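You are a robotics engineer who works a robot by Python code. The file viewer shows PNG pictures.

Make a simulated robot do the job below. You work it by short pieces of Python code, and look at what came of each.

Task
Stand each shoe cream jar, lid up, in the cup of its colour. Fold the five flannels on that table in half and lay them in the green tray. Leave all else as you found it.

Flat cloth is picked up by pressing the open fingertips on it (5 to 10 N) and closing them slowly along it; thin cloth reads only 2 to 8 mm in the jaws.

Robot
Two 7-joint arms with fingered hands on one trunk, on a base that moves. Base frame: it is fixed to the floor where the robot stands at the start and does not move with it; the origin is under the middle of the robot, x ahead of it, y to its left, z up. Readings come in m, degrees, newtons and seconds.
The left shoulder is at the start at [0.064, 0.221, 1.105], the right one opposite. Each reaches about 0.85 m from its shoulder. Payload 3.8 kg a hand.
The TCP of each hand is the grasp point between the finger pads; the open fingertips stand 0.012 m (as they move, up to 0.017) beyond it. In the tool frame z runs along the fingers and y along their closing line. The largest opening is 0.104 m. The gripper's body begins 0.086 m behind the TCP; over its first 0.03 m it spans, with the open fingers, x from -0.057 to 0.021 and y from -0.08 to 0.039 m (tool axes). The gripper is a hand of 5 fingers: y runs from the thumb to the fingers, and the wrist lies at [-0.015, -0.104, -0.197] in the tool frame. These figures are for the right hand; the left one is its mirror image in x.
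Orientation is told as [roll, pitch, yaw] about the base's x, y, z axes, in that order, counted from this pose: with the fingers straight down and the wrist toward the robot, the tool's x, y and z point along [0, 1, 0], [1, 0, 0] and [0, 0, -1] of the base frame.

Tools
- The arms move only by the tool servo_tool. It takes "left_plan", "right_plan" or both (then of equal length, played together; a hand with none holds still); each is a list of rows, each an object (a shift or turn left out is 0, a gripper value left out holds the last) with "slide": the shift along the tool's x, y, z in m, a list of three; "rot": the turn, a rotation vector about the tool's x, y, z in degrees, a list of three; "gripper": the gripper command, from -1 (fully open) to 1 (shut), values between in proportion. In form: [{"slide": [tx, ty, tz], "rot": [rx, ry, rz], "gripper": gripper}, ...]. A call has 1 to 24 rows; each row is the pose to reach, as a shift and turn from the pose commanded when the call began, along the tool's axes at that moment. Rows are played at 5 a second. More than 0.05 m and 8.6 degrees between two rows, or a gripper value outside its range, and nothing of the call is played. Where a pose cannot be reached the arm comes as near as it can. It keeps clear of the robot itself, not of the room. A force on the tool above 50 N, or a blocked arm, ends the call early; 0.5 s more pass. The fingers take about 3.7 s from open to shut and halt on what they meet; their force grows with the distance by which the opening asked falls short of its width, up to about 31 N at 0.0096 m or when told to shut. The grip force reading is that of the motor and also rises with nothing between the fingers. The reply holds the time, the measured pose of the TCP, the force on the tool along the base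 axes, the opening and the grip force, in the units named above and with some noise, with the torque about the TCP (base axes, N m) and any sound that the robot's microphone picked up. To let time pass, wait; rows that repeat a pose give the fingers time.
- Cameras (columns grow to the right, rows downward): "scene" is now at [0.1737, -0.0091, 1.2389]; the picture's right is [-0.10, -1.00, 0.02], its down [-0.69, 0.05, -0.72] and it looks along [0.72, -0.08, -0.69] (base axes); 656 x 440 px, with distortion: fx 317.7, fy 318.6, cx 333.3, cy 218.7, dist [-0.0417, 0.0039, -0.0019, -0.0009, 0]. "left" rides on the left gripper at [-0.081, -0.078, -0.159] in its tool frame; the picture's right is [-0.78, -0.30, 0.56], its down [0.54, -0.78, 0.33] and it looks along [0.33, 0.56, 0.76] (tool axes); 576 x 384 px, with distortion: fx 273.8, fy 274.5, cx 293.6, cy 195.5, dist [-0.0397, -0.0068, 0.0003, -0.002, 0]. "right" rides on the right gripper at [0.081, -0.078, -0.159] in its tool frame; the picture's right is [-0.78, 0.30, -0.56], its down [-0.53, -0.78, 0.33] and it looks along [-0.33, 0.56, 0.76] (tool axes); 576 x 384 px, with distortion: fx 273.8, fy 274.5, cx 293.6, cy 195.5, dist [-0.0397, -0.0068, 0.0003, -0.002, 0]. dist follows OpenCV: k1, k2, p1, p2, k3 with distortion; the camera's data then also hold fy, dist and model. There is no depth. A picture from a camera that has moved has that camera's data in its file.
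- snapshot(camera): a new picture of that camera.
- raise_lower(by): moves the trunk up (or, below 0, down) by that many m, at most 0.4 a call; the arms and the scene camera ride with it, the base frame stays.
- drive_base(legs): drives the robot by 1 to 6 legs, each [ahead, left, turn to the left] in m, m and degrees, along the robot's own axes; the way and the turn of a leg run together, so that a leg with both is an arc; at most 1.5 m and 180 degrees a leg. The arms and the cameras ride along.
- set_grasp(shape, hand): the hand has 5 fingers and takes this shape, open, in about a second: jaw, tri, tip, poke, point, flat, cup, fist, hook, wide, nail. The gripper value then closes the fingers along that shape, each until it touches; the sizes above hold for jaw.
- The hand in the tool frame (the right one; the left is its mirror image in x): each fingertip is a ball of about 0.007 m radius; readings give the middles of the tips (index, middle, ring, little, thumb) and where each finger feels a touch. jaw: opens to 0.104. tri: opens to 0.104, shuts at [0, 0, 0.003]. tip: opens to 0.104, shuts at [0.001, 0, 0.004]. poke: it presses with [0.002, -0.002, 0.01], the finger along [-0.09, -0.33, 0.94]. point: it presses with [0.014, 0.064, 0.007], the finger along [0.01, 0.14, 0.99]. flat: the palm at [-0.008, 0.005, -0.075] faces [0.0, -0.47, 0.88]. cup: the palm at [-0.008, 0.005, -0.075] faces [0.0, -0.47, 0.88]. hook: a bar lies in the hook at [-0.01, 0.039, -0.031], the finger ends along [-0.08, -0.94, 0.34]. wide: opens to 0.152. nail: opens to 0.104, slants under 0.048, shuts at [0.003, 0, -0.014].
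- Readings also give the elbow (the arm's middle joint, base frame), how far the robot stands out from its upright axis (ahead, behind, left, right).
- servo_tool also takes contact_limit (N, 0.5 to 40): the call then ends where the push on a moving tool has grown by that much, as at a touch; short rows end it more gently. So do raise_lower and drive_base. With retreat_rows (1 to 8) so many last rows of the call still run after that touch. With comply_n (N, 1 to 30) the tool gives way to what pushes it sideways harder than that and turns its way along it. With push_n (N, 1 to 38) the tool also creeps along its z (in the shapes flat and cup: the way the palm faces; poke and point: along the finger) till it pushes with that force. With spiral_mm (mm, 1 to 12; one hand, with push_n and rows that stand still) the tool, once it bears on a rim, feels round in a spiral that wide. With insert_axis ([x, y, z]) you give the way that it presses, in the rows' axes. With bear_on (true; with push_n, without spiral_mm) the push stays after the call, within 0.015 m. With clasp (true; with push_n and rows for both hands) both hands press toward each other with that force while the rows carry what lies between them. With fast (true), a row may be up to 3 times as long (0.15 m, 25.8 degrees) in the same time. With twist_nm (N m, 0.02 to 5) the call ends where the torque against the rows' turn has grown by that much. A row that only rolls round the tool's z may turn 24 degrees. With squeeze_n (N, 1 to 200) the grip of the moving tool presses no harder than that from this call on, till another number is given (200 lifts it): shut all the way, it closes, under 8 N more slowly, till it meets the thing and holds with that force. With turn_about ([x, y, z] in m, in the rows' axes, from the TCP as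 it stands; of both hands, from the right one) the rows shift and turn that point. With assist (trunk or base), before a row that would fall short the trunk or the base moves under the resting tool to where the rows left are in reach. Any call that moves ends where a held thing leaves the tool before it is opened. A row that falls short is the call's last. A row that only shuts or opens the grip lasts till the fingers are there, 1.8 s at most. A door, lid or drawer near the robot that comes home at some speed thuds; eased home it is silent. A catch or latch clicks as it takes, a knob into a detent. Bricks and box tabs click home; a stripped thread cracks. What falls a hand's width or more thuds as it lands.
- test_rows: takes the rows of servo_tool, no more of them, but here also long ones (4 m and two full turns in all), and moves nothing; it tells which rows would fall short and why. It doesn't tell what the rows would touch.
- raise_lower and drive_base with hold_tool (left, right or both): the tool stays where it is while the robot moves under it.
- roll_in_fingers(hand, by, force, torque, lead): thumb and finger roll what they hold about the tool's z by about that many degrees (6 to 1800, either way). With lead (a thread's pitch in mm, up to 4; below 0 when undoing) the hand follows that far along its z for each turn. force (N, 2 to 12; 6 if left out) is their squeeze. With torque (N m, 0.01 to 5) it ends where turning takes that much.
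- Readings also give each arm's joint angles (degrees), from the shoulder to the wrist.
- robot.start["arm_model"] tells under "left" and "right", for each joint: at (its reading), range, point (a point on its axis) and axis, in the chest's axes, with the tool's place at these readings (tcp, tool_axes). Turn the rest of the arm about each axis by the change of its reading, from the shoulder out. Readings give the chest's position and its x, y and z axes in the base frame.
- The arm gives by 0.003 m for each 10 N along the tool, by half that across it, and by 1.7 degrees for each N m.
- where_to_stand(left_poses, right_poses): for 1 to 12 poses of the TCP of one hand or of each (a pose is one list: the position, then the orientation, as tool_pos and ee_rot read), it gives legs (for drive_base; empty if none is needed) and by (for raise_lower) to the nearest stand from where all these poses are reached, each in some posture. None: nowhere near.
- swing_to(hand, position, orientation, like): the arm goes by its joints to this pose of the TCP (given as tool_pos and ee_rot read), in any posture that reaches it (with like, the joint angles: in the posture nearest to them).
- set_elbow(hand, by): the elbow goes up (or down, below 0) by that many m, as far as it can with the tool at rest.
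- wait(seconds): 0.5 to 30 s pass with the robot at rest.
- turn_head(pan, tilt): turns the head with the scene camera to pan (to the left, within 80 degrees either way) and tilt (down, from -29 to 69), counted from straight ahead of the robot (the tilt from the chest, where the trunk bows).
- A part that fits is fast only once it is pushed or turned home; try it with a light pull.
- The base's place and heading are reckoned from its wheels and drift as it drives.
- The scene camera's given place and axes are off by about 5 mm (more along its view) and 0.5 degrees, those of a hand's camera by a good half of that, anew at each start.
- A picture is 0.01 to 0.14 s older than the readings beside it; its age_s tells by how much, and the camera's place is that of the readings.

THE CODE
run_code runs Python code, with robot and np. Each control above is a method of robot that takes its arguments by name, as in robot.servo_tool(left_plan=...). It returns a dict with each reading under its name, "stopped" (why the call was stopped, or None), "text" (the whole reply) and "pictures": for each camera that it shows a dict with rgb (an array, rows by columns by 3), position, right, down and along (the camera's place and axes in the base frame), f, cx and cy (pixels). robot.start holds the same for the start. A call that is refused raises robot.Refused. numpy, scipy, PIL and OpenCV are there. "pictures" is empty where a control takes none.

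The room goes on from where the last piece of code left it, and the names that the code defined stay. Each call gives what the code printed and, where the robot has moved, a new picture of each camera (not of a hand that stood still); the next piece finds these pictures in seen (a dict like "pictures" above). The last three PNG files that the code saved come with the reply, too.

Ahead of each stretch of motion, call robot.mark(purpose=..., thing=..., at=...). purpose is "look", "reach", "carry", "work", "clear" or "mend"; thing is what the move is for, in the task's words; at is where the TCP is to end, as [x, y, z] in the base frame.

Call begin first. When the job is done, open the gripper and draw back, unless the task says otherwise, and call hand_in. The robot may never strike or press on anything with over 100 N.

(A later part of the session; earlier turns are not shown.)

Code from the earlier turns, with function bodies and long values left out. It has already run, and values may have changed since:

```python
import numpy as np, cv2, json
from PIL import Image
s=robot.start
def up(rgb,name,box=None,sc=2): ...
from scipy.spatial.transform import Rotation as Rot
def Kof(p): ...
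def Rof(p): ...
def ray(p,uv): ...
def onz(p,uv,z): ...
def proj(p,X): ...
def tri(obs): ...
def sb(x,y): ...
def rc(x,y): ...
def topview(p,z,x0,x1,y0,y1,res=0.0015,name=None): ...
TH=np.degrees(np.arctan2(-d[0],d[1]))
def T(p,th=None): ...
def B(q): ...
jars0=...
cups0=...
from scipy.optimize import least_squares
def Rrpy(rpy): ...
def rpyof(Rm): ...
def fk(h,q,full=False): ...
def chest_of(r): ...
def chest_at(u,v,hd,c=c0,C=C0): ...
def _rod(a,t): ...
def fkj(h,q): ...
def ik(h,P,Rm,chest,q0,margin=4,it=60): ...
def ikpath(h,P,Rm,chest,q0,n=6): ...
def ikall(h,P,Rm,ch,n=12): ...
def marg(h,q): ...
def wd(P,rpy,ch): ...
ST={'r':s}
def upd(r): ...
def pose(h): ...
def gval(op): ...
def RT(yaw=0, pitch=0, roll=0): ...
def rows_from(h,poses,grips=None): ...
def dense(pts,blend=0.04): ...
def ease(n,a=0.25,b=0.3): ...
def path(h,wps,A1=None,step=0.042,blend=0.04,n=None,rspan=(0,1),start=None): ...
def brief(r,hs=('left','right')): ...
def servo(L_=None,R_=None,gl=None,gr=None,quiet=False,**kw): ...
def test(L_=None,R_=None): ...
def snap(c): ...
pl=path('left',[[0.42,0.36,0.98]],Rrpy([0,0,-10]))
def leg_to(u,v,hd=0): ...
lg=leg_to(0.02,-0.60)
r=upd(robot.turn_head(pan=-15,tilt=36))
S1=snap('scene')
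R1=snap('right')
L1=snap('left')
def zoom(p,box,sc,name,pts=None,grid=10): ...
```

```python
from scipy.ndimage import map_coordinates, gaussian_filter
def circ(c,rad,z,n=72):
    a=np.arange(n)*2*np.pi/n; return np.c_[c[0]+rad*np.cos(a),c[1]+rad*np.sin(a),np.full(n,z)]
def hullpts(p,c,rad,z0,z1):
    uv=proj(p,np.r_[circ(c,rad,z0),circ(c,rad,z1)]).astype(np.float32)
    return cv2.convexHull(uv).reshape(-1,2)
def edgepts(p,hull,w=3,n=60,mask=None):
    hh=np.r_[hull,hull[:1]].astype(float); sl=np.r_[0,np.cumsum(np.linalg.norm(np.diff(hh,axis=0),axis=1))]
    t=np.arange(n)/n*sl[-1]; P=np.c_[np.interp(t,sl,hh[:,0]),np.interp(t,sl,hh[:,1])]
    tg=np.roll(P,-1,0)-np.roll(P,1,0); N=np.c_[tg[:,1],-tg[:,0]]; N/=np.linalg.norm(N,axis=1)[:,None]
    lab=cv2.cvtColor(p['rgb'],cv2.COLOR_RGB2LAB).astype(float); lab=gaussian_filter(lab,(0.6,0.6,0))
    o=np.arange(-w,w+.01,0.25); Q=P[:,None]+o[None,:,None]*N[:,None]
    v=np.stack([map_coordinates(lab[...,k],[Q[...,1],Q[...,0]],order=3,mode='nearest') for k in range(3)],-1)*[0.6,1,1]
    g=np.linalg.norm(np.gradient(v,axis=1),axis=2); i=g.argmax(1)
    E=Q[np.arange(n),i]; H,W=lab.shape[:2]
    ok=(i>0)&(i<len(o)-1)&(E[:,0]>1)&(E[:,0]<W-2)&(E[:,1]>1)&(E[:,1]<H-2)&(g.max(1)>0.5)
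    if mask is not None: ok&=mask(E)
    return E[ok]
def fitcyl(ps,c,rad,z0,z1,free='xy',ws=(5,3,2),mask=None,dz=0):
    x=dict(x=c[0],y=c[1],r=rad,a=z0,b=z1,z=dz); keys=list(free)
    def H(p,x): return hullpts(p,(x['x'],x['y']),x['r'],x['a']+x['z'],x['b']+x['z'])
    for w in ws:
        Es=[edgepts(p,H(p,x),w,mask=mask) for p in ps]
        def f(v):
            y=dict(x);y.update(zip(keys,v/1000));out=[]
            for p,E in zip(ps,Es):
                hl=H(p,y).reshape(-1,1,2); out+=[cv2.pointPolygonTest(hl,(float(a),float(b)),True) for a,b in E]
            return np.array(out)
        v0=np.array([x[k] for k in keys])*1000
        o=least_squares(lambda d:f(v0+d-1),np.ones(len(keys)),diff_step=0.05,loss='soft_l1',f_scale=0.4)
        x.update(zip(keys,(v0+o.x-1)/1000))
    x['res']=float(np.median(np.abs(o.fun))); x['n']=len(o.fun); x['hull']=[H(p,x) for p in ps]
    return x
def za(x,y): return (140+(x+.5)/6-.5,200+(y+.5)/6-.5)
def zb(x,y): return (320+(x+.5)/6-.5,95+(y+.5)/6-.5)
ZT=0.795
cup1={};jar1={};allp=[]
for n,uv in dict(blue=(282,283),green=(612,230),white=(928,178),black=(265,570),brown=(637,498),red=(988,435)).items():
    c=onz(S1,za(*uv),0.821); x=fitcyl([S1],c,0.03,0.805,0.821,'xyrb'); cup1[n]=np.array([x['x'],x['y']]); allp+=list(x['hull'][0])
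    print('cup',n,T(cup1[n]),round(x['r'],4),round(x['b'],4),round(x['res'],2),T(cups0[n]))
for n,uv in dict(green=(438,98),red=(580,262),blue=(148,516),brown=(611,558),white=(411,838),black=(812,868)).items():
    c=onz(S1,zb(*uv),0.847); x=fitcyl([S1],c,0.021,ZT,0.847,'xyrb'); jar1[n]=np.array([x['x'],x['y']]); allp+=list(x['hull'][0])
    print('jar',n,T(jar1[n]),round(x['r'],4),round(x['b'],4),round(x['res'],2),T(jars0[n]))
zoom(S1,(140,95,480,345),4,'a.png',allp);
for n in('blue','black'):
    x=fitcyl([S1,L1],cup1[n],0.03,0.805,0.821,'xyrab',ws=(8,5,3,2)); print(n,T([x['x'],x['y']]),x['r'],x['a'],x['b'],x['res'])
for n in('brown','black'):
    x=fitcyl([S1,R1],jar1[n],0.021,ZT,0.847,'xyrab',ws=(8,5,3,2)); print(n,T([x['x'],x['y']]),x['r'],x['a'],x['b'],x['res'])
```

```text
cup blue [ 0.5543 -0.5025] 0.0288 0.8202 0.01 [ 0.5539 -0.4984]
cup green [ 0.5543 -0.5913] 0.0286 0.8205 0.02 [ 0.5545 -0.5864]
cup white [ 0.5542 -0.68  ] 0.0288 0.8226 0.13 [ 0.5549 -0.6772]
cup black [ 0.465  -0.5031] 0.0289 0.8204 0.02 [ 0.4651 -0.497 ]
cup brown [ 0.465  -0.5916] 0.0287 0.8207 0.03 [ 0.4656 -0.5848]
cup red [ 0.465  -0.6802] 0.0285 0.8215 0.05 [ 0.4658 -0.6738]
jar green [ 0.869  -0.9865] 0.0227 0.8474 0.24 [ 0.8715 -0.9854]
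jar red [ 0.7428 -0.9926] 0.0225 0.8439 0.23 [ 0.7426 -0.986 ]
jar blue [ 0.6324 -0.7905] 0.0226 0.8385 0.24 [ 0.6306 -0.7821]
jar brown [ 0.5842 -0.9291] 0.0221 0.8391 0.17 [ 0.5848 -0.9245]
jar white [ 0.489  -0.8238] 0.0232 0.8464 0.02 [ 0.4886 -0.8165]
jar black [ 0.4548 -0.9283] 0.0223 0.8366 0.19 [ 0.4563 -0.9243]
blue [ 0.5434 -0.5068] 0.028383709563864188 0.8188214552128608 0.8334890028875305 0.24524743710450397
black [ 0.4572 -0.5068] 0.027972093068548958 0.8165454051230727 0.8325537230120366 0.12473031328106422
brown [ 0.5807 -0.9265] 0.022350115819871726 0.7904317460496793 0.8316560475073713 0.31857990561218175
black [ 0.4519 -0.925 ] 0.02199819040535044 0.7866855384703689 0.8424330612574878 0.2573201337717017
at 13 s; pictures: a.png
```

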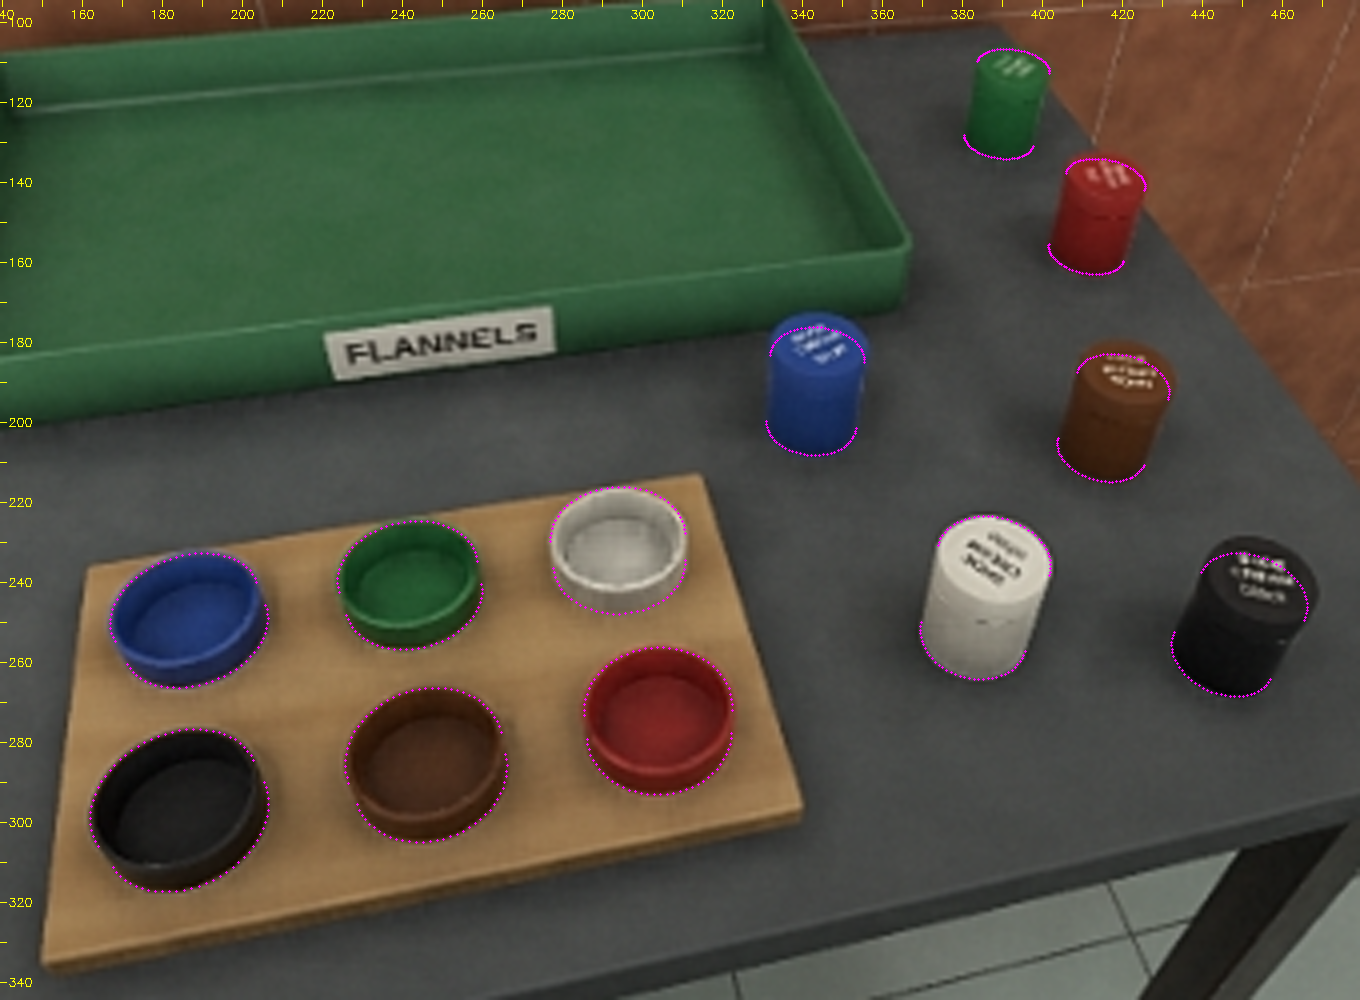

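```python
for n in jar1:
    x=fitcyl([S1],jar1[n],0.0225,ZT,0.8465,'xy',ws=(2,1.5)); jar1[n]=np.array([x['x'],x['y']]); print(n,T(jar1[n]),round(x['res'],2))
ch=chest_of(ST['r'])
for yw in (15,30,45):
    q,ep,er=ik('right',[*jar1['white'],0.91],RT(yw),ch,np.array([55,70,-60,130,70,-60,20.]))
    print('yaw',yw,np.round(q),ep,T(ch[0]+ch[1]@fkj('right',q)[3][3]))
    for n in ('white','blue','black','brown','red'):
        for nm,P in (('jar',[*jar1[n],.83]),('cup',[*cup1[n],.845])):
            q,ep,er=ikpath('right',P,RT(yw),ch,q); print('  ',nm,n,np.round(q),round(ep),np.round(T(ch[0]+ch[1]@fkj('right',q)[3][3]),2))
test(R_=[([*jar1['white'],0.92],RT(30))])
test(R_=[([*jar1['white'],0.92],RT(30)),([*jar1['white'],0.83],RT(30)),([*cup1['white'],0.85],RT(30)),([*cup1['blue'],0.85],RT(30)),([*cup1['black'],0.85],RT(30)),([*jar1['red'],0.83],RT(10))])
```

```text
green [ 0.8699 -0.9869] 0.24
red [ 0.743  -0.9928] 0.23
blue [ 0.6331 -0.7908] 0.25
brown [ 0.5848 -0.9297] 0.2
white [ 0.4887 -0.8237] 0.28
black [ 0.4551 -0.9288] 0.23
yaw 15 [ 64.  76. -51. 132.  62. -69.  41.] 0.004304029641541553 [ 0.1748 -1.1087  1.0621]
   jar white [ 56.  75. -57. 130.  50. -60.  45.] 0 [ 0.17 -1.11  1.04]
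   cup white [ 67.  40. -62. 113.  40. -78.  49.] 0 [ 0.29 -1.    0.98]
   jar blue [ 67.  48. -58.  97.  51. -65.  30.] 0 [ 0.27 -1.03  1.  ]
   cup blue [ 73.   9. -71.  92.  30. -85.  58.] 0 [ 0.35 -0.85  0.98]
   jar black [ 49.  99. -56. 131.  65. -38.  32.] 0 [ 0.09 -1.12  1.13]
   cup black [ 65.  10. -71. 110.  23. -97.  64.] 0 [ 0.33 -0.86  0.94]
   jar brown [ 54.  70. -47. 103.  66. -55.  16.] 0 [ 0.18 -1.1   1.03]
   cup brown [ 62.  27. -66. 123.  27. -94.  61.] 0 [ 0.31 -0.94  0.94]
   jar red [ 77.  38. -48.  43.  71. -58. -21.] 0 [ 0.32 -0.99  1.02]
   cup red [ 58.  46. -60. 132.  35. -86.  57.] 0 [ 0.26 -1.02  0.96]
yaw 30 [ 64.  78. -50. 129.  74. -62.  20.] 0.11772096217371572 [ 0.1667 -1.1119  1.0677]
   jar white [ 56.  77. -56. 127.  63. -52.  22.] 0 [ 0.16 -1.11  1.05]
   cup white [ 67.  43. -61. 112.  50. -70.  31.] 0 [ 0.29 -1.01  0.98]
   jar blue [ 67.  48. -57.  93.  63. -60.   8.] 0 [ 0.27 -1.03  1.  ]
   cup blue [ 73.  12. -70.  93.  38. -76.  43.] 0 [ 0.35 -0.87  0.98]
   jar black [ 50.  99. -57. 126.  86. -35.  -0.] 0 [ 0.09 -1.12  1.13]
   cup black [ 65.  14. -69. 111.  30. -87.  50.] 0 [ 0.33 -0.88  0.94]
   jar brown [ 55.  69. -47.  98.  80. -54.  -9.] 0 [ 0.19 -1.1   1.03]
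   cup brown [ 62.  32. -65. 123.  36. -84.  47.] 0 [ 0.3  -0.96  0.95]
   jar red [ 86.  30. -48.  20.  82. -63. -51.] 0 [ 0.35 -0.96  1.05]
   cup red [ 58.  50. -58. 131.  44. -76.  41.] 0 [ 0.25 -1.04  0.97]
yaw 45 [ 64.  77. -50. 124.  87. -61.  -2.] 0.18059816515805346 [ 0.1693 -1.111   1.0664]
   jar white [ 57.  76. -56. 122.  79. -50.  -3.] 0 [ 0.17 -1.11  1.05]
   cup white [ 68.  44. -61. 108.  62. -65.  12.] 0 [ 0.29 -1.02  0.99]
   jar blue [ 69.  47. -57.  87.  77. -61. -14.] 0 [ 0.28 -1.03  1.  ]
   cup blue [ 75.  15. -70.  91.  49. -69.  25.] 0 [ 0.35 -0.88  0.98]
   jar black [ 52.  96. -57. 120. 104. -40. -29.] 0 [ 0.1  -1.12  1.12]
   cup black [ 67.  18. -68. 111.  40. -78.  35.] 0 [ 0.33 -0.9   0.95]
   jar brown [ 58.  66. -48.  91.  93. -59. -31.] 0 [ 0.2  -1.09  1.02]
   cup brown [ 64.  35. -65. 121.  47. -74.  31.] 0 [ 0.3  -0.98  0.96]
   jar red [ 90.  27. -51.  14.  89. -69. -71.] 97 [ 0.36 -0.94  1.07]
   cup red [ 61.  53. -60. 128.  56. -67.  23.] 0 [ 0.25 -1.05  0.99]
TEST: every row is in reach
right fingertips at the last pose, as now bent (base frame): [[0.774, -0.558, 0.917], [0.788, -0.568, 0.916], [0.801, -0.579, 0.92], [0.811, -0.591, 0.939], [0.704, -0.652, 0.918]]
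TEST: every row is in reach
right fingertips at the last pose, as now bent (base frame): [[1.086, -0.644, 0.827], [1.095, -0.659, 0.826], [1.103, -0.673, 0.83], [1.109, -0.687, 0.849], [0.987, -0.708, 0.828]]
at 13 s; pictures: scene
```

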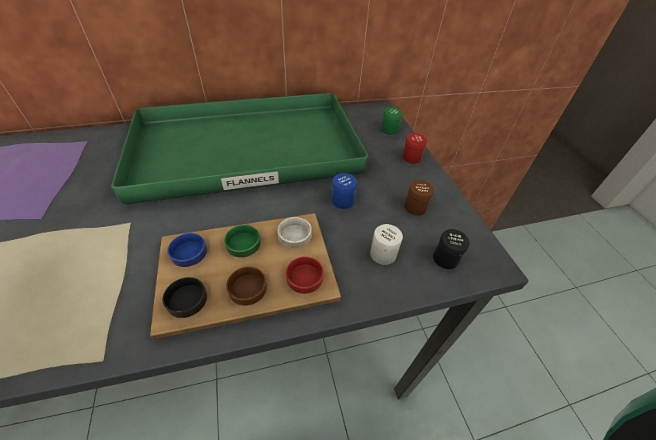

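```python
q0=np.array(ST['r']['right_joint angles'])
q1,ep,er=ik('right',[*jar1['white'],0.92],RT(20),ch,np.array([62,78,-50,131,66,-66,34.]));print(q1)
for t in np.linspace(0,1,11):
    P,A,_,pts=fkj('right',q0+(q1-q0)*t); print(round(t,1),T(ch[0]+ch[1]@P),np.round(rpyof(ch[1]@A)-[0,0,TH]),T(ch[0]+ch[1]@pts[3]))
```

```text
[ 64.1904  76.166  -48.5749 131.1724  67.3135 -68.1249  34.1014]
0.0 [ 0.3496 -1.2345  1.0009] [-0. -0.  0.] [ 0.014  -1.1019  1.0152]
0.1 [ 0.3967 -1.1913  0.9844] [ 2. -0.  2.] [ 0.0381 -1.1039  1.0055]
0.2 [ 0.4379 -1.1431  0.9745] [ 3. -0.  5.] [ 0.0621 -1.1053  1.0003]
0.3 [ 0.4712 -1.0921  0.9693] [ 3. -1.  8.] [ 0.0852 -1.1061  0.9994]
0.4 [ 0.4959 -1.0409  0.9664] [ 3. -1. 11.] [ 0.1066 -1.1065  1.0023]
0.5 [ 0.5117 -0.9916  0.9639] [ 2. -1. 13.] [ 0.1255 -1.1067  1.0086]
0.6 [ 0.5193 -0.9461  0.9601] [ 2. -1. 15.] [ 0.1416 -1.1069  1.0174]
0.7 [ 0.5197 -0.906   0.954 ] [ 1. -1. 17.] [ 0.1544 -1.1072  1.0281]
0.8 [ 0.514  -0.8721  0.9451] [ 0. -1. 19.] [ 0.1638 -1.1078  1.0401]
0.9 [ 0.5034 -0.8449  0.9336] [-0. -1. 20.] [ 0.1698 -1.1086  1.0524]
1.0 [ 0.4888 -0.8237  0.92  ] [ 0. -0. 20.] [ 0.1725 -1.1098  1.0646]
at 13 s; pictures: none, as the robot has not moved
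```

```python
def mark(purpose,thing,at): robot.mark(purpose=purpose,thing=thing,at=[float(x) for x in at])
mark("reach","white shoe cream jar",[*jar1['white'],0.828])
r=upd(robot.set_grasp(shape='tri',hand='right')); print(r['right_fingertips'])
r=upd(robot.swing_to(hand='right',position=[float(jar1['white'][0]),float(jar1['white'][1]),0.92],orientation=[0,0,TH+20],like=[float(x) for x in q1])); brief(r,['right'])
R2=snap('right')
x=fitcyl([R2],jar1['white'],0.0225,ZT,0.8465,'xy',ws=(10,6,3,2)); print(T([x['x'],x['y']]),x['res'])
zoom(R2,(0,0,576,384),2,'a.png',np.r_[x['hull'][0],proj(R2,circ(jar1['white'],.0225,.8465,16))],grid=20);
```

```text
[[0.0077, 0.0579, 0.0025], [-0.0092, 0.0588, 0.0034], [-0.0255, -0.0073, -0.0503], [-0.0355, -0.0084, -0.0562], [-0.0001, -0.0582, 0.0023]]
t 17.6 stopped: None base [0.2315, -0.5692, 20.0] chest z 1.1103
  right T [ 0.4886 -0.8233  0.9201] rpy [ 0.1  0.  19.9] F [0.3, -0.5, 0.2] op 0.1021 gf 0.1 q [64.6, 76.1, -48.8, 131.4, 67.3, -68.3, 34.5] elb [ 0.17 -1.11  1.06]
[ 0.4847 -0.8227] 1.0075062083449668
at 18 s; pictures: scene, right, a.png
```

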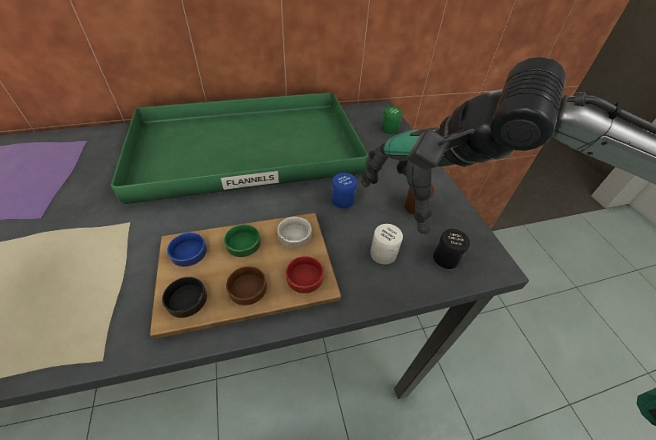

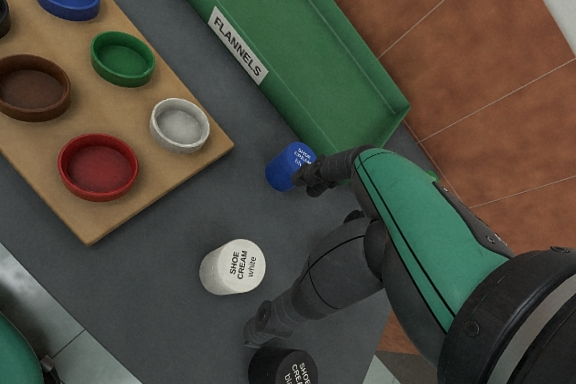

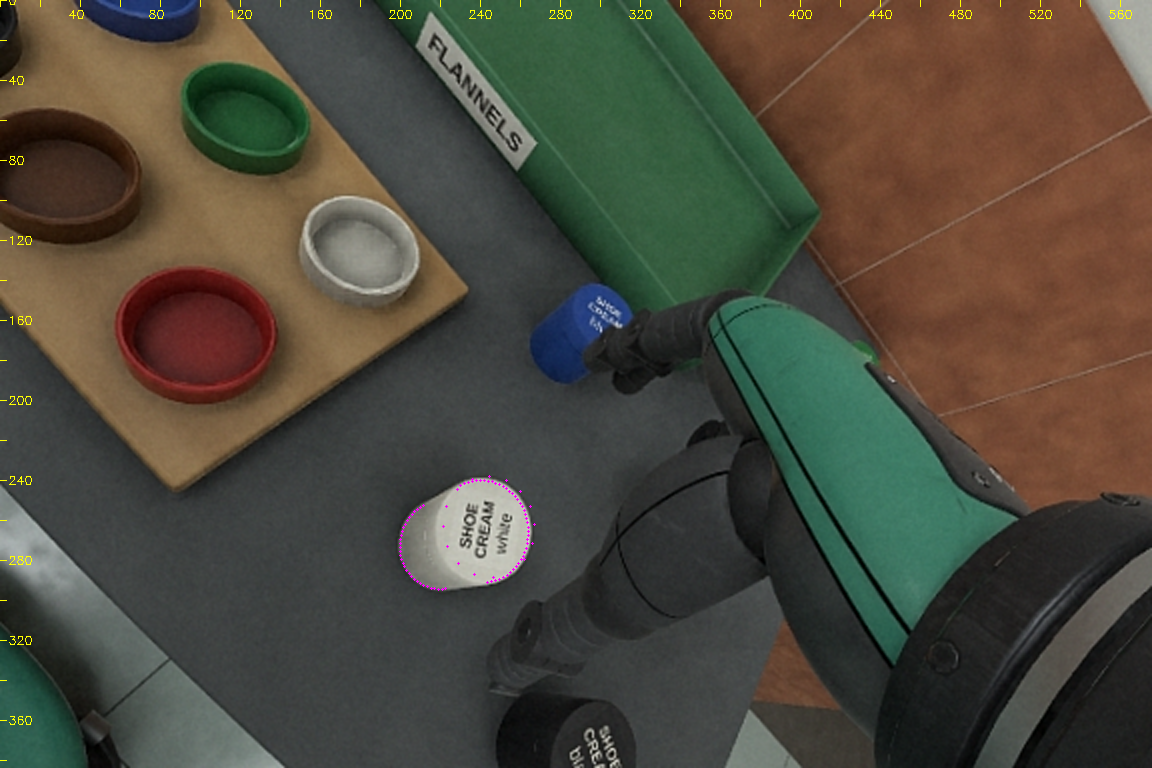

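```python
for dz in (0,0.005,0.01):
    c2={}
    for n in ('white','red','green','brown'):
        x=fitcyl([R2],cup1[n],0.0288,0.805+dz,0.821+dz,'xyr',ws=(10,6,3,2)); c2[n]=np.array([x['x'],x['y']])
        y=fitcyl([S1],cup1[n],0.0288,0.805+dz,0.821+dz,'xyr',ws=(6,3,2))
        print(dz,n,T(c2[n]),round(x['r'],4),round(x['res'],2),'scene',T([y['x'],y['y']]),round(y['r'],4))
    x=fitcyl([R2],jar1['white'],0.0225,ZT+dz,0.8465+dz,'xyrb',ws=(10,6,3,2)); y=fitcyl([S1],jar1['white'],0.0225,ZT+dz,0.8465+dz,'xyrb',ws=(5,3,2))
    print('  jar',T([x['x'],x['y']]),round(x['r'],4),round(x['b'],4),round(x['res'],2),T([y['x'],y['y']]),round(y['r'],4),round(y['b'],4))
S2=snap('scene')
p,A=pose('right'); tips=p+np.array(ST['r']['right_fingertips'])@A.T
zoom(S2,(340,130,460,270),7,'a.png',proj(S2,tips[[0,1,4]]));
zoom(R2,(220,140,360,370),4,'b.png',proj(R2,tips[[0,1,4]]));
```

```text
0 white [ 0.5535 -0.6723] 0.0257 0.51 scene [ 0.5611 -0.6808] 0.0247
0 red [ 0.4598 -0.6771] 0.0293 0.25 scene [ 0.4651 -0.6802] 0.0286
0 green [ 0.5488 -0.5859] 0.0292 0.18 scene [ 0.554  -0.5913] 0.0285
0 brown [ 0.4587 -0.5871] 0.0293 0.24 scene [ 0.4649 -0.5917] 0.0286
  jar [ 0.4853 -0.8228] 0.0235 0.8463 0.01 [ 0.489  -0.8238] 0.0232 0.8464
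0.005 white [ 0.5504 -0.6742] 0.0251 0.51 scene [ 0.5567 -0.6803] 0.0244
0.005 red [ 0.4585 -0.679 ] 0.0287 0.29 scene [ 0.4619 -0.6797] 0.0282
0.005 green [ 0.5458 -0.5894] 0.0285 0.19 scene [ 0.5497 -0.5919] 0.0281
0.005 brown [ 0.4574 -0.5906] 0.0286 0.25 scene [ 0.4616 -0.5922] 0.0282
  jar [ 0.4836 -0.822 ] 0.0231 0.8504 0.01 [ 0.4855 -0.8217] 0.0229 0.8508
0.01 white [ 0.5473 -0.6762] 0.0246 0.56 scene [ 0.5523 -0.6796] 0.0241
0.01 red [ 0.4573 -0.681 ] 0.028 0.37 scene [ 0.4586 -0.6791] 0.0278
0.01 green [ 0.5429 -0.5931] 0.0278 0.23 scene [ 0.5454 -0.5925] 0.0277
0.01 brown [ 0.4561 -0.5942] 0.028 0.25 scene [ 0.4584 -0.5927] 0.0278
  jar [ 0.4819 -0.8211] 0.0227 0.8546 0.01 [ 0.4822 -0.8195] 0.0226 0.8552
at 18 s; pictures: a.png, b.png
```

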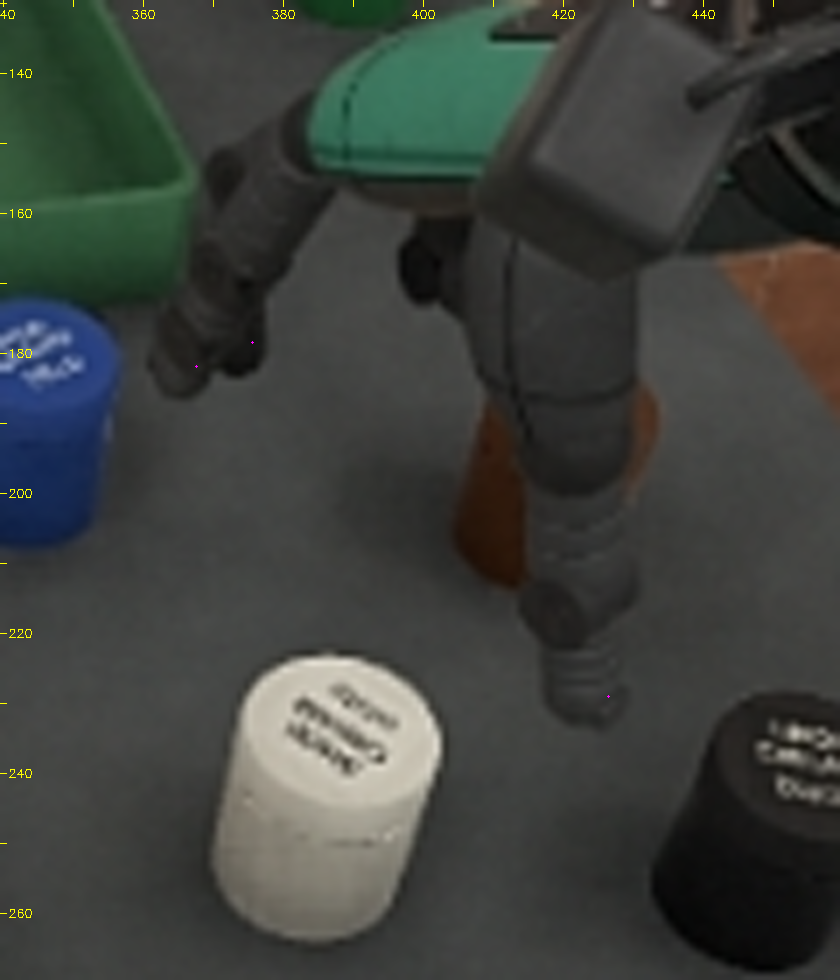

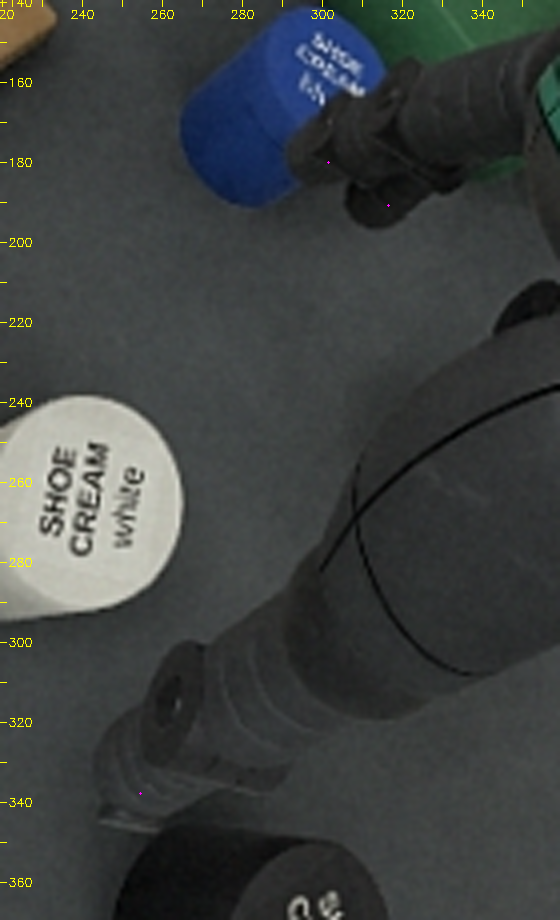

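```python
ZT=0.80; ZG=0.833
c=B([0.484,-0.823])
pp=path('right',[[*c,ZG]],RT(20),step=0.022)
print(len(pp))
g=[gval(0.066)]*len(pp)
r=servo(R_=pp+[pp[-1]]*2,gr=g+[1,1],squeeze_n=12)
print(r['right_fingertips'])
R3=snap('right')
x=fitcyl([R3],c,0.023,ZT,ZT+0.0505,'xy',ws=(10,6,3,2)); print(T([x['x'],x['y']]),x['res'])
zoom(R3,(180,140,400,360),4,'a.png',x['hull'][0]);
```

```text
6
t 21.2 stopped: None base [0.2315, -0.5692, 20.0] chest z 1.1103
  right T [ 0.4842 -0.8235  0.8323] rpy [ 0.1  0.  19.9] F [0.2, -0.4, 0.4] op 0.0374 gf 11.5 q [54.1, 76.5, -54.8, 130.5, 53.8, -57.3, 38.0] elb [ 0.16 -1.11  1.05]
   > right_touch: [[0.0071, 0.0215, 0.0042], [-0.0083, 0.0194, 0.004], -, -, [0.0007, -0.0239, 0.0026]]
   > right joints allow a turn about the tool's z of: [130.0, -200.0]
[[0.0095, 0.0251, 0.0041], [-0.0087, 0.0247, 0.0042], [-0.0252, -0.0072, -0.0618], [-0.0369, -0.0083, -0.0681], [0.0005, -0.0288, 0.003]]
[ 0.4848 -0.8213] 0.23749441097044757
at 21 s; pictures: scene, right, a.png
```

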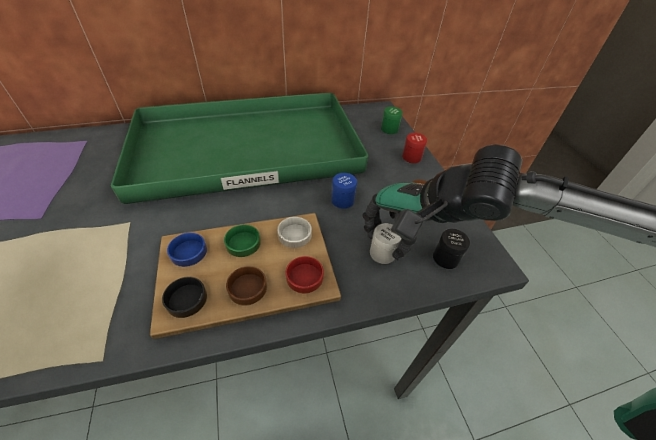

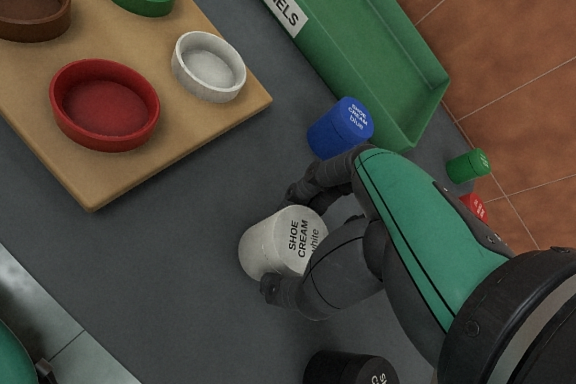

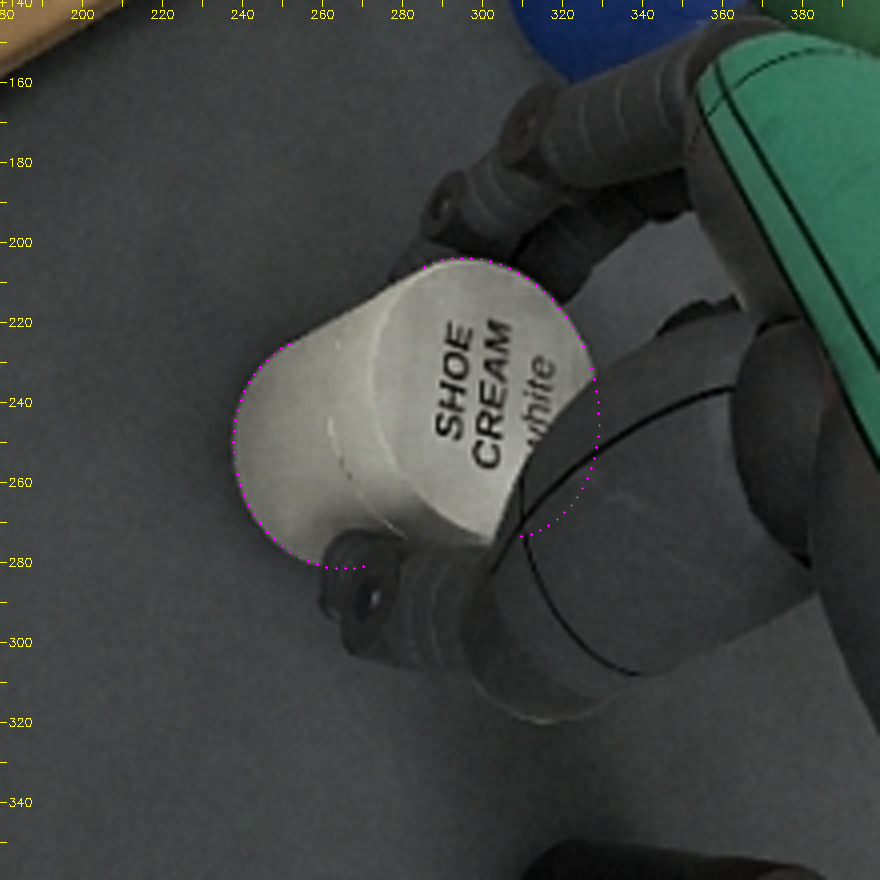

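```python
ZB,ZR=0.810,0.826
cupH={}
for n in ('red','white'):
    g0=c2['red']+(cup1[n]-cup1['red'])
    for P_ in (R2,R3):
        x=fitcyl([P_],g0,0.0287,ZB,ZR,'xy',ws=(6,3,1.5)); print(n,T([x['x'],x['y']]),x['res'])
    cupH[n]=np.array([x['x'],x['y']])
x=fitcyl([R2,R3],cupH['red'],0.0287,ZB,ZR,'xyrab',ws=(3,2)); print(T([x['x'],x['y']]),x['r'],x['a'],x['b'],x['res'])
def handmask(E):
    poly=np.array([[576,384],[440,384],[380,295],[320,325],[255,305],[258,268],[297,268],[312,240],[330,215],[350,190],[350,140],[420,140],[576,240]],np.float32).reshape(-1,1,2)
    return np.array([cv2.pointPolygonTest(poly,(float(a),float(b)),False)<0 for a,b in E])
def held(P_):
    p,A=pose('right'); zb=p[2]-HB
    x=fitcyl([P_],p[:2],0.023,zb,zb+0.0505,'xy',ws=(8,5,3,2),mask=handmask); return np.array([x['x'],x['y']])-p[:2],x
HB=pose('right')[0][2]-ZT
off,x=held(R3); print('off',T(off),x['res'])
tgt=cupH['white']-off; p,A=pose('right')
mark("carry","white shoe cream jar",[*tgt,ZG+0.012])
pp=path('right',[[*p[:2],0.885],[*tgt,0.885],[*tgt,0.871]],RT(20),step=0.035,blend=0.035)
r=servo(R_=pp)
R4=snap('right')
off,x=held(R4); print('off',T(off),x['res'])
zoom(R4,(180,140,400,360),4,'a.png',np.r_[x['hull'][0],proj(R4,circ(cupH['white'],0.0287,ZR)),proj(R4,circ(cupH['white'],0.0287,ZB))]);
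```

```text
red [ 0.4583 -0.6787] 0.3128135594741545
red [ 0.4583 -0.6787] 0.2637686857088573
white [ 0.5466 -0.6773] 0.24047844389004291
white [ 0.547  -0.6772] 0.2773561146476532
[ 0.4584 -0.6787] 0.028954928128482906 0.8101246027794224 0.8258377647880173 0.17175266831891206
off [0.0004 0.0022] 0.2436548531277946
t 23.2 stopped: None base [0.2315, -0.5692, 20.0] chest z 1.1114
  right T [ 0.5461 -0.6787  0.871 ] rpy [-0.1  0.  20.3] F [0.1, -0.3, -0.5] op 0.0377 gf 12.0 q [68.4, 41.5, -60.4, 115.5, 44.9, -78.8, 43.9] elb [ 0.29 -1.01  0.99]
   > right_touch: [[0.0069, 0.0209, 0.0044], [-0.0071, 0.0202, 0.0033], -, -, [0.0016, -0.0238, 0.0031]]
   > right joints allow a turn about the tool's z of: [130.0, -200.0]
off [0.0003 0.0023] 0.24936952808487933
at 23 s; pictures: scene, right, a.png
```

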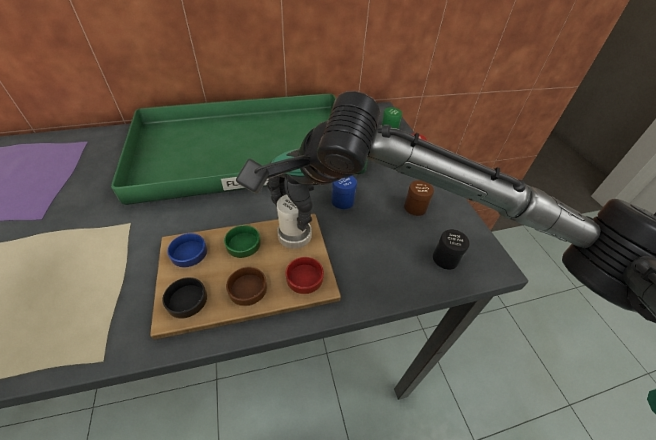

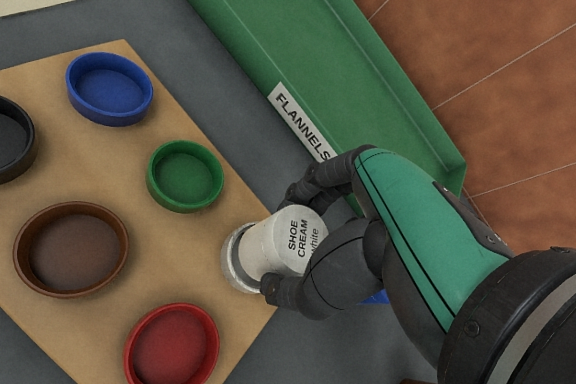

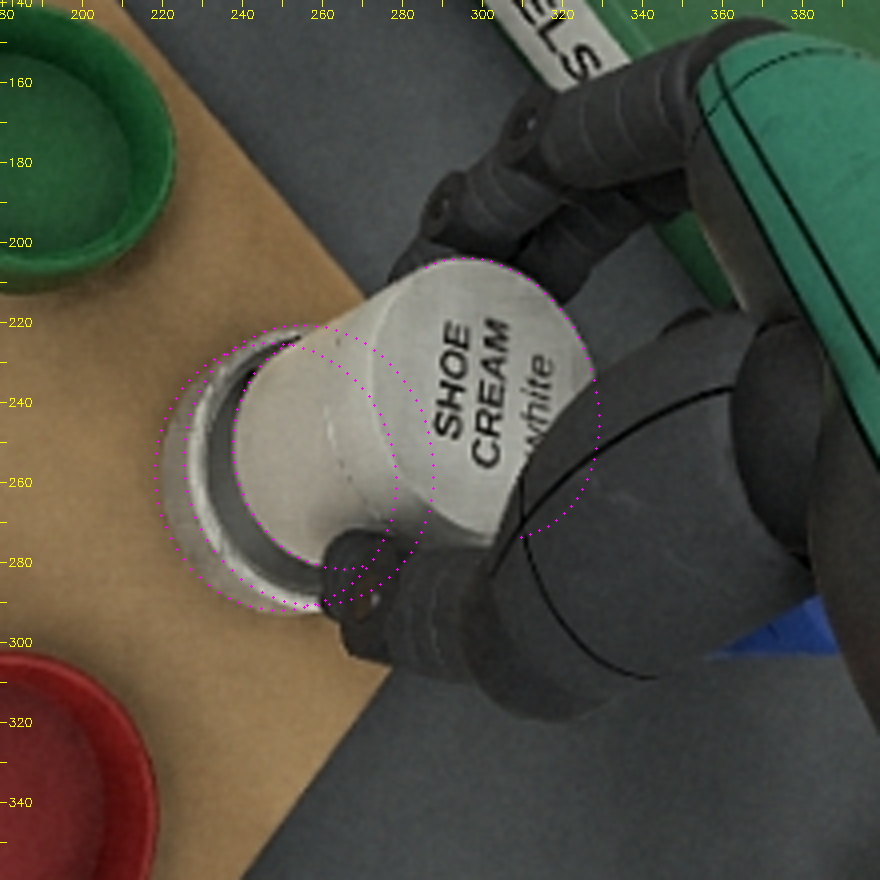

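```python
cup4={}
for n in cup1:
    g0=cupH['white']+(cup1[n]-cup1['white'])
    x=fitcyl([R4],g0,0.029,ZB,ZR,'xy',ws=(5,3,1.5),mask=(lambda E:(E[:,0]<248)) if n=='white' else None); cup4[n]=np.array([x['x'],x['y']]); print(n,T(cup4[n]),round(x['res'],2),x['n'])
tgt=(cup4['green']+cup4['red']-cup4['brown']+cup4['white'])/2-off; print(T(tgt))
pp=[([*tgt,z],RT(20)) for z in (0.864,0.857,0.850,0.846,0.843,0.840)]
r=servo(R_=pp,contact_limit=3)
```

```text
blue [ 0.546  -0.5016] 0.23 59
green [ 0.5468 -0.5902] 0.19 58
white [ 0.5478 -0.6786] 0.15 26
black [ 0.4574 -0.5026] 0.03 21
brown [ 0.459  -0.5881] 0.37 36
red [ 0.4594 -0.6797] 0.13 39
[ 0.5472 -0.6825]
t 24.8 stopped: stopped in row 4 (right hand): the force on the tool changed by as much as was asked; the commanded pose now lies on the row's line, as far along as the tool got base [0.2315, -0.5692, 20.0] chest z 1.1114
  right T [ 0.5467 -0.6825  0.8562] rpy [ 0.  -0.1 20.3] F [-0.1, 0.2, -0.9] op 0.0377 gf 12.4 q [66.6, 42.3, -60.8, 115.2, 43.6, -76.8, 43.6] elb [ 0.29 -1.01  0.98]
   > right_touch: [[0.0068, 0.0205, 0.0037], [-0.0073, 0.02, 0.0042], -, -, [0.0006, -0.0239, 0.003]]
   > right joints allow a turn about the tool's z of: [130.0, -200.0]
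   > stopped in row 4 (right hand): the force on the tool changed by as much as was asked; the commanded pose now lies on the row's line, as far along as the tool got
at 25 s; pictures: scene, right
```

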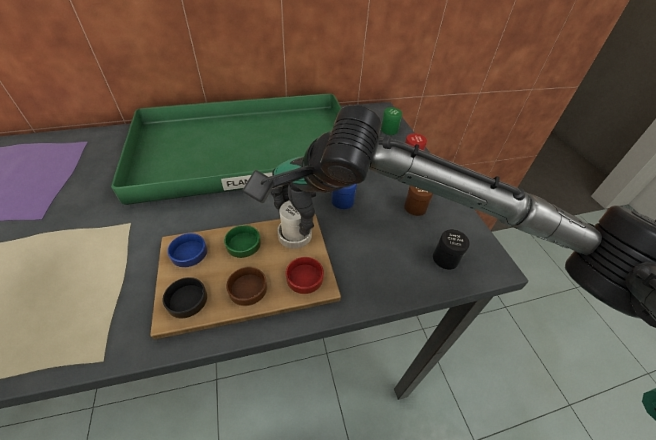

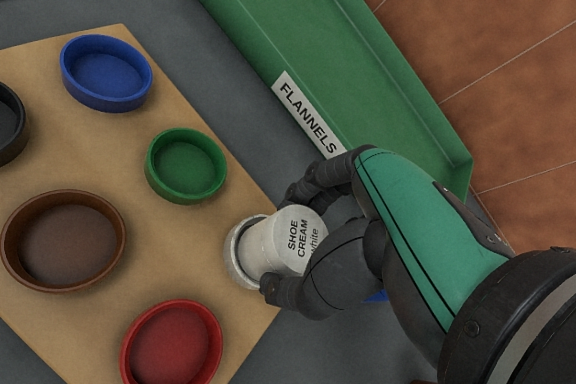

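```python
R5=snap('right')
off,xj=held(R5); print('off',T(off),xj['res'])
for n in ('white','green','red','blue','brown'):
    g0=cup4['white']+(cup1[n]-cup1['white'])
    x=fitcyl([R5],g0,0.029,ZB,ZR,'xy',ws=(4,2,1.5),mask=(lambda E:(E[:,0]<250)) if n=='white' else None); print(n,T([x['x'],x['y']]),round(x['res'],2),x['n'])
    if n=='white': cw=np.array([x['x'],x['y']])
print('jar',T(pose('right')[0][:2]+off))
zoom(R5,(205,190,335,310),8,'a.png',np.r_[xj['hull'][0],proj(R5,circ(cw,0.029,ZR)),proj(R5,circ(cw,0.026,ZR))]);
S5=snap('scene');zoom(S5,(265,190,325,255),14,'b.png');
```

```text
off [-0.0009  0.003 ] 0.44184809250743884
white [ 0.548  -0.6788] 0.22 24
green [ 0.547  -0.5903] 0.23 58
red [ 0.4595 -0.6798] 0.21 37
blue [ 0.5462 -0.5016] 0.23 59
brown [ 0.4585 -0.5913] 0.24 48
jar [ 0.5458 -0.6794]
at 25 s; pictures: a.png, b.png
```

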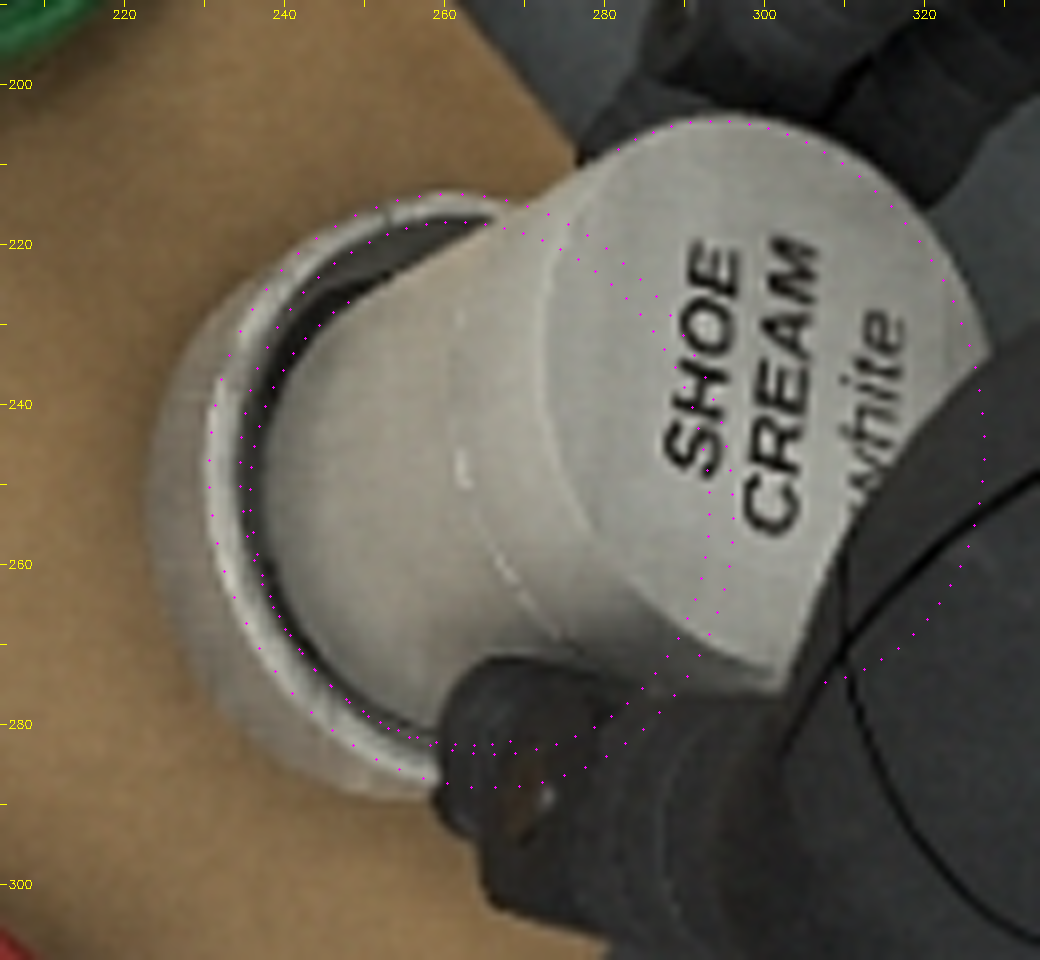

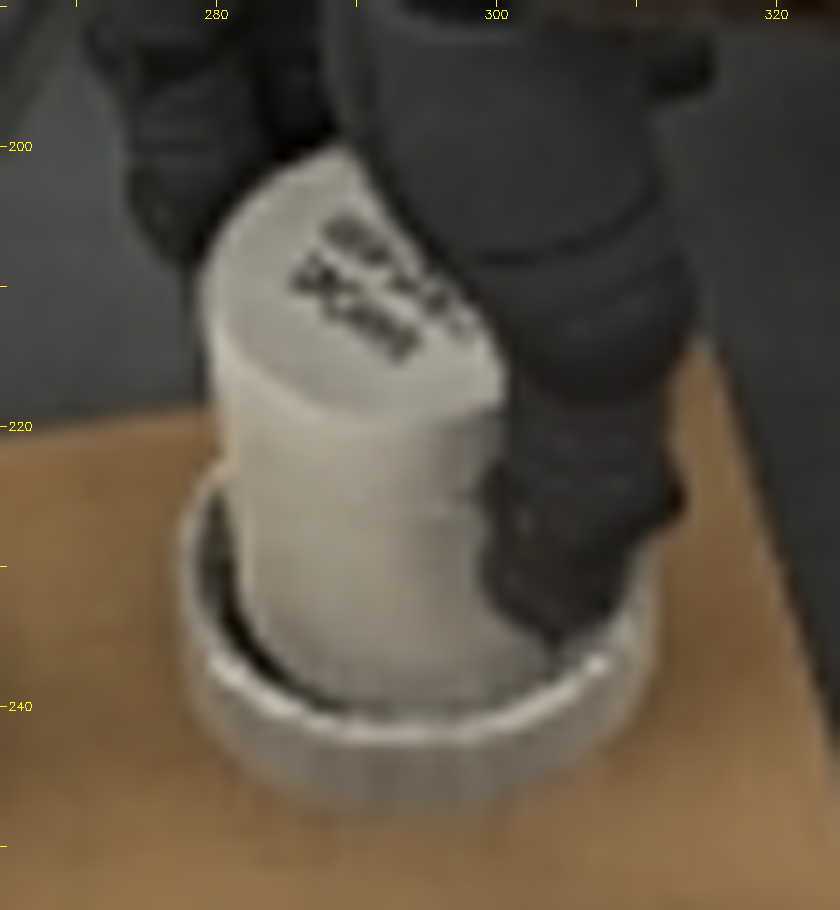

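```python
off=B([0.0004,0.0022]); tgt=cw-off; print(T(tgt))
pp=[([*tgt,z],RT(20)) for z in (0.855,0.851,0.847,0.844,0.841,0.838)]
r=servo(R_=pp,contact_limit=4)
R6=snap('right');zoom(R6,(205,190,335,310),6,'a.png');
```

```text
[ 0.5476 -0.681 ]
t 26.5 stopped: stopped in row 6 (right hand): the force on the tool changed by as much as was asked; the commanded pose now lies on the row's line, as far along as the tool got base [0.2315, -0.5692, 20.0] chest z 1.1113
  right T [ 0.548  -0.681   0.8463] rpy [ 0.  -0.1 19.8] F [0.1, -0.3, -0.6] op 0.038 gf 12.1 q [65.6, 41.9, -61.3, 114.6, 42.1, -76.0, 44.1] elb [ 0.29 -1.01  0.98]
   > right_touch: [[0.0077, 0.0218, 0.0043], [-0.0075, 0.02, 0.0038], -, -, [0.0009, -0.0243, 0.0029]]
   > right joints allow a turn about the tool's z of: [130.0, -200.0]
   > stopped in row 6 (right hand): the force on the tool changed by as much as was asked; the commanded pose now lies on the row's line, as far along as the tool got
at 26 s; pictures: scene, right, a.png
```

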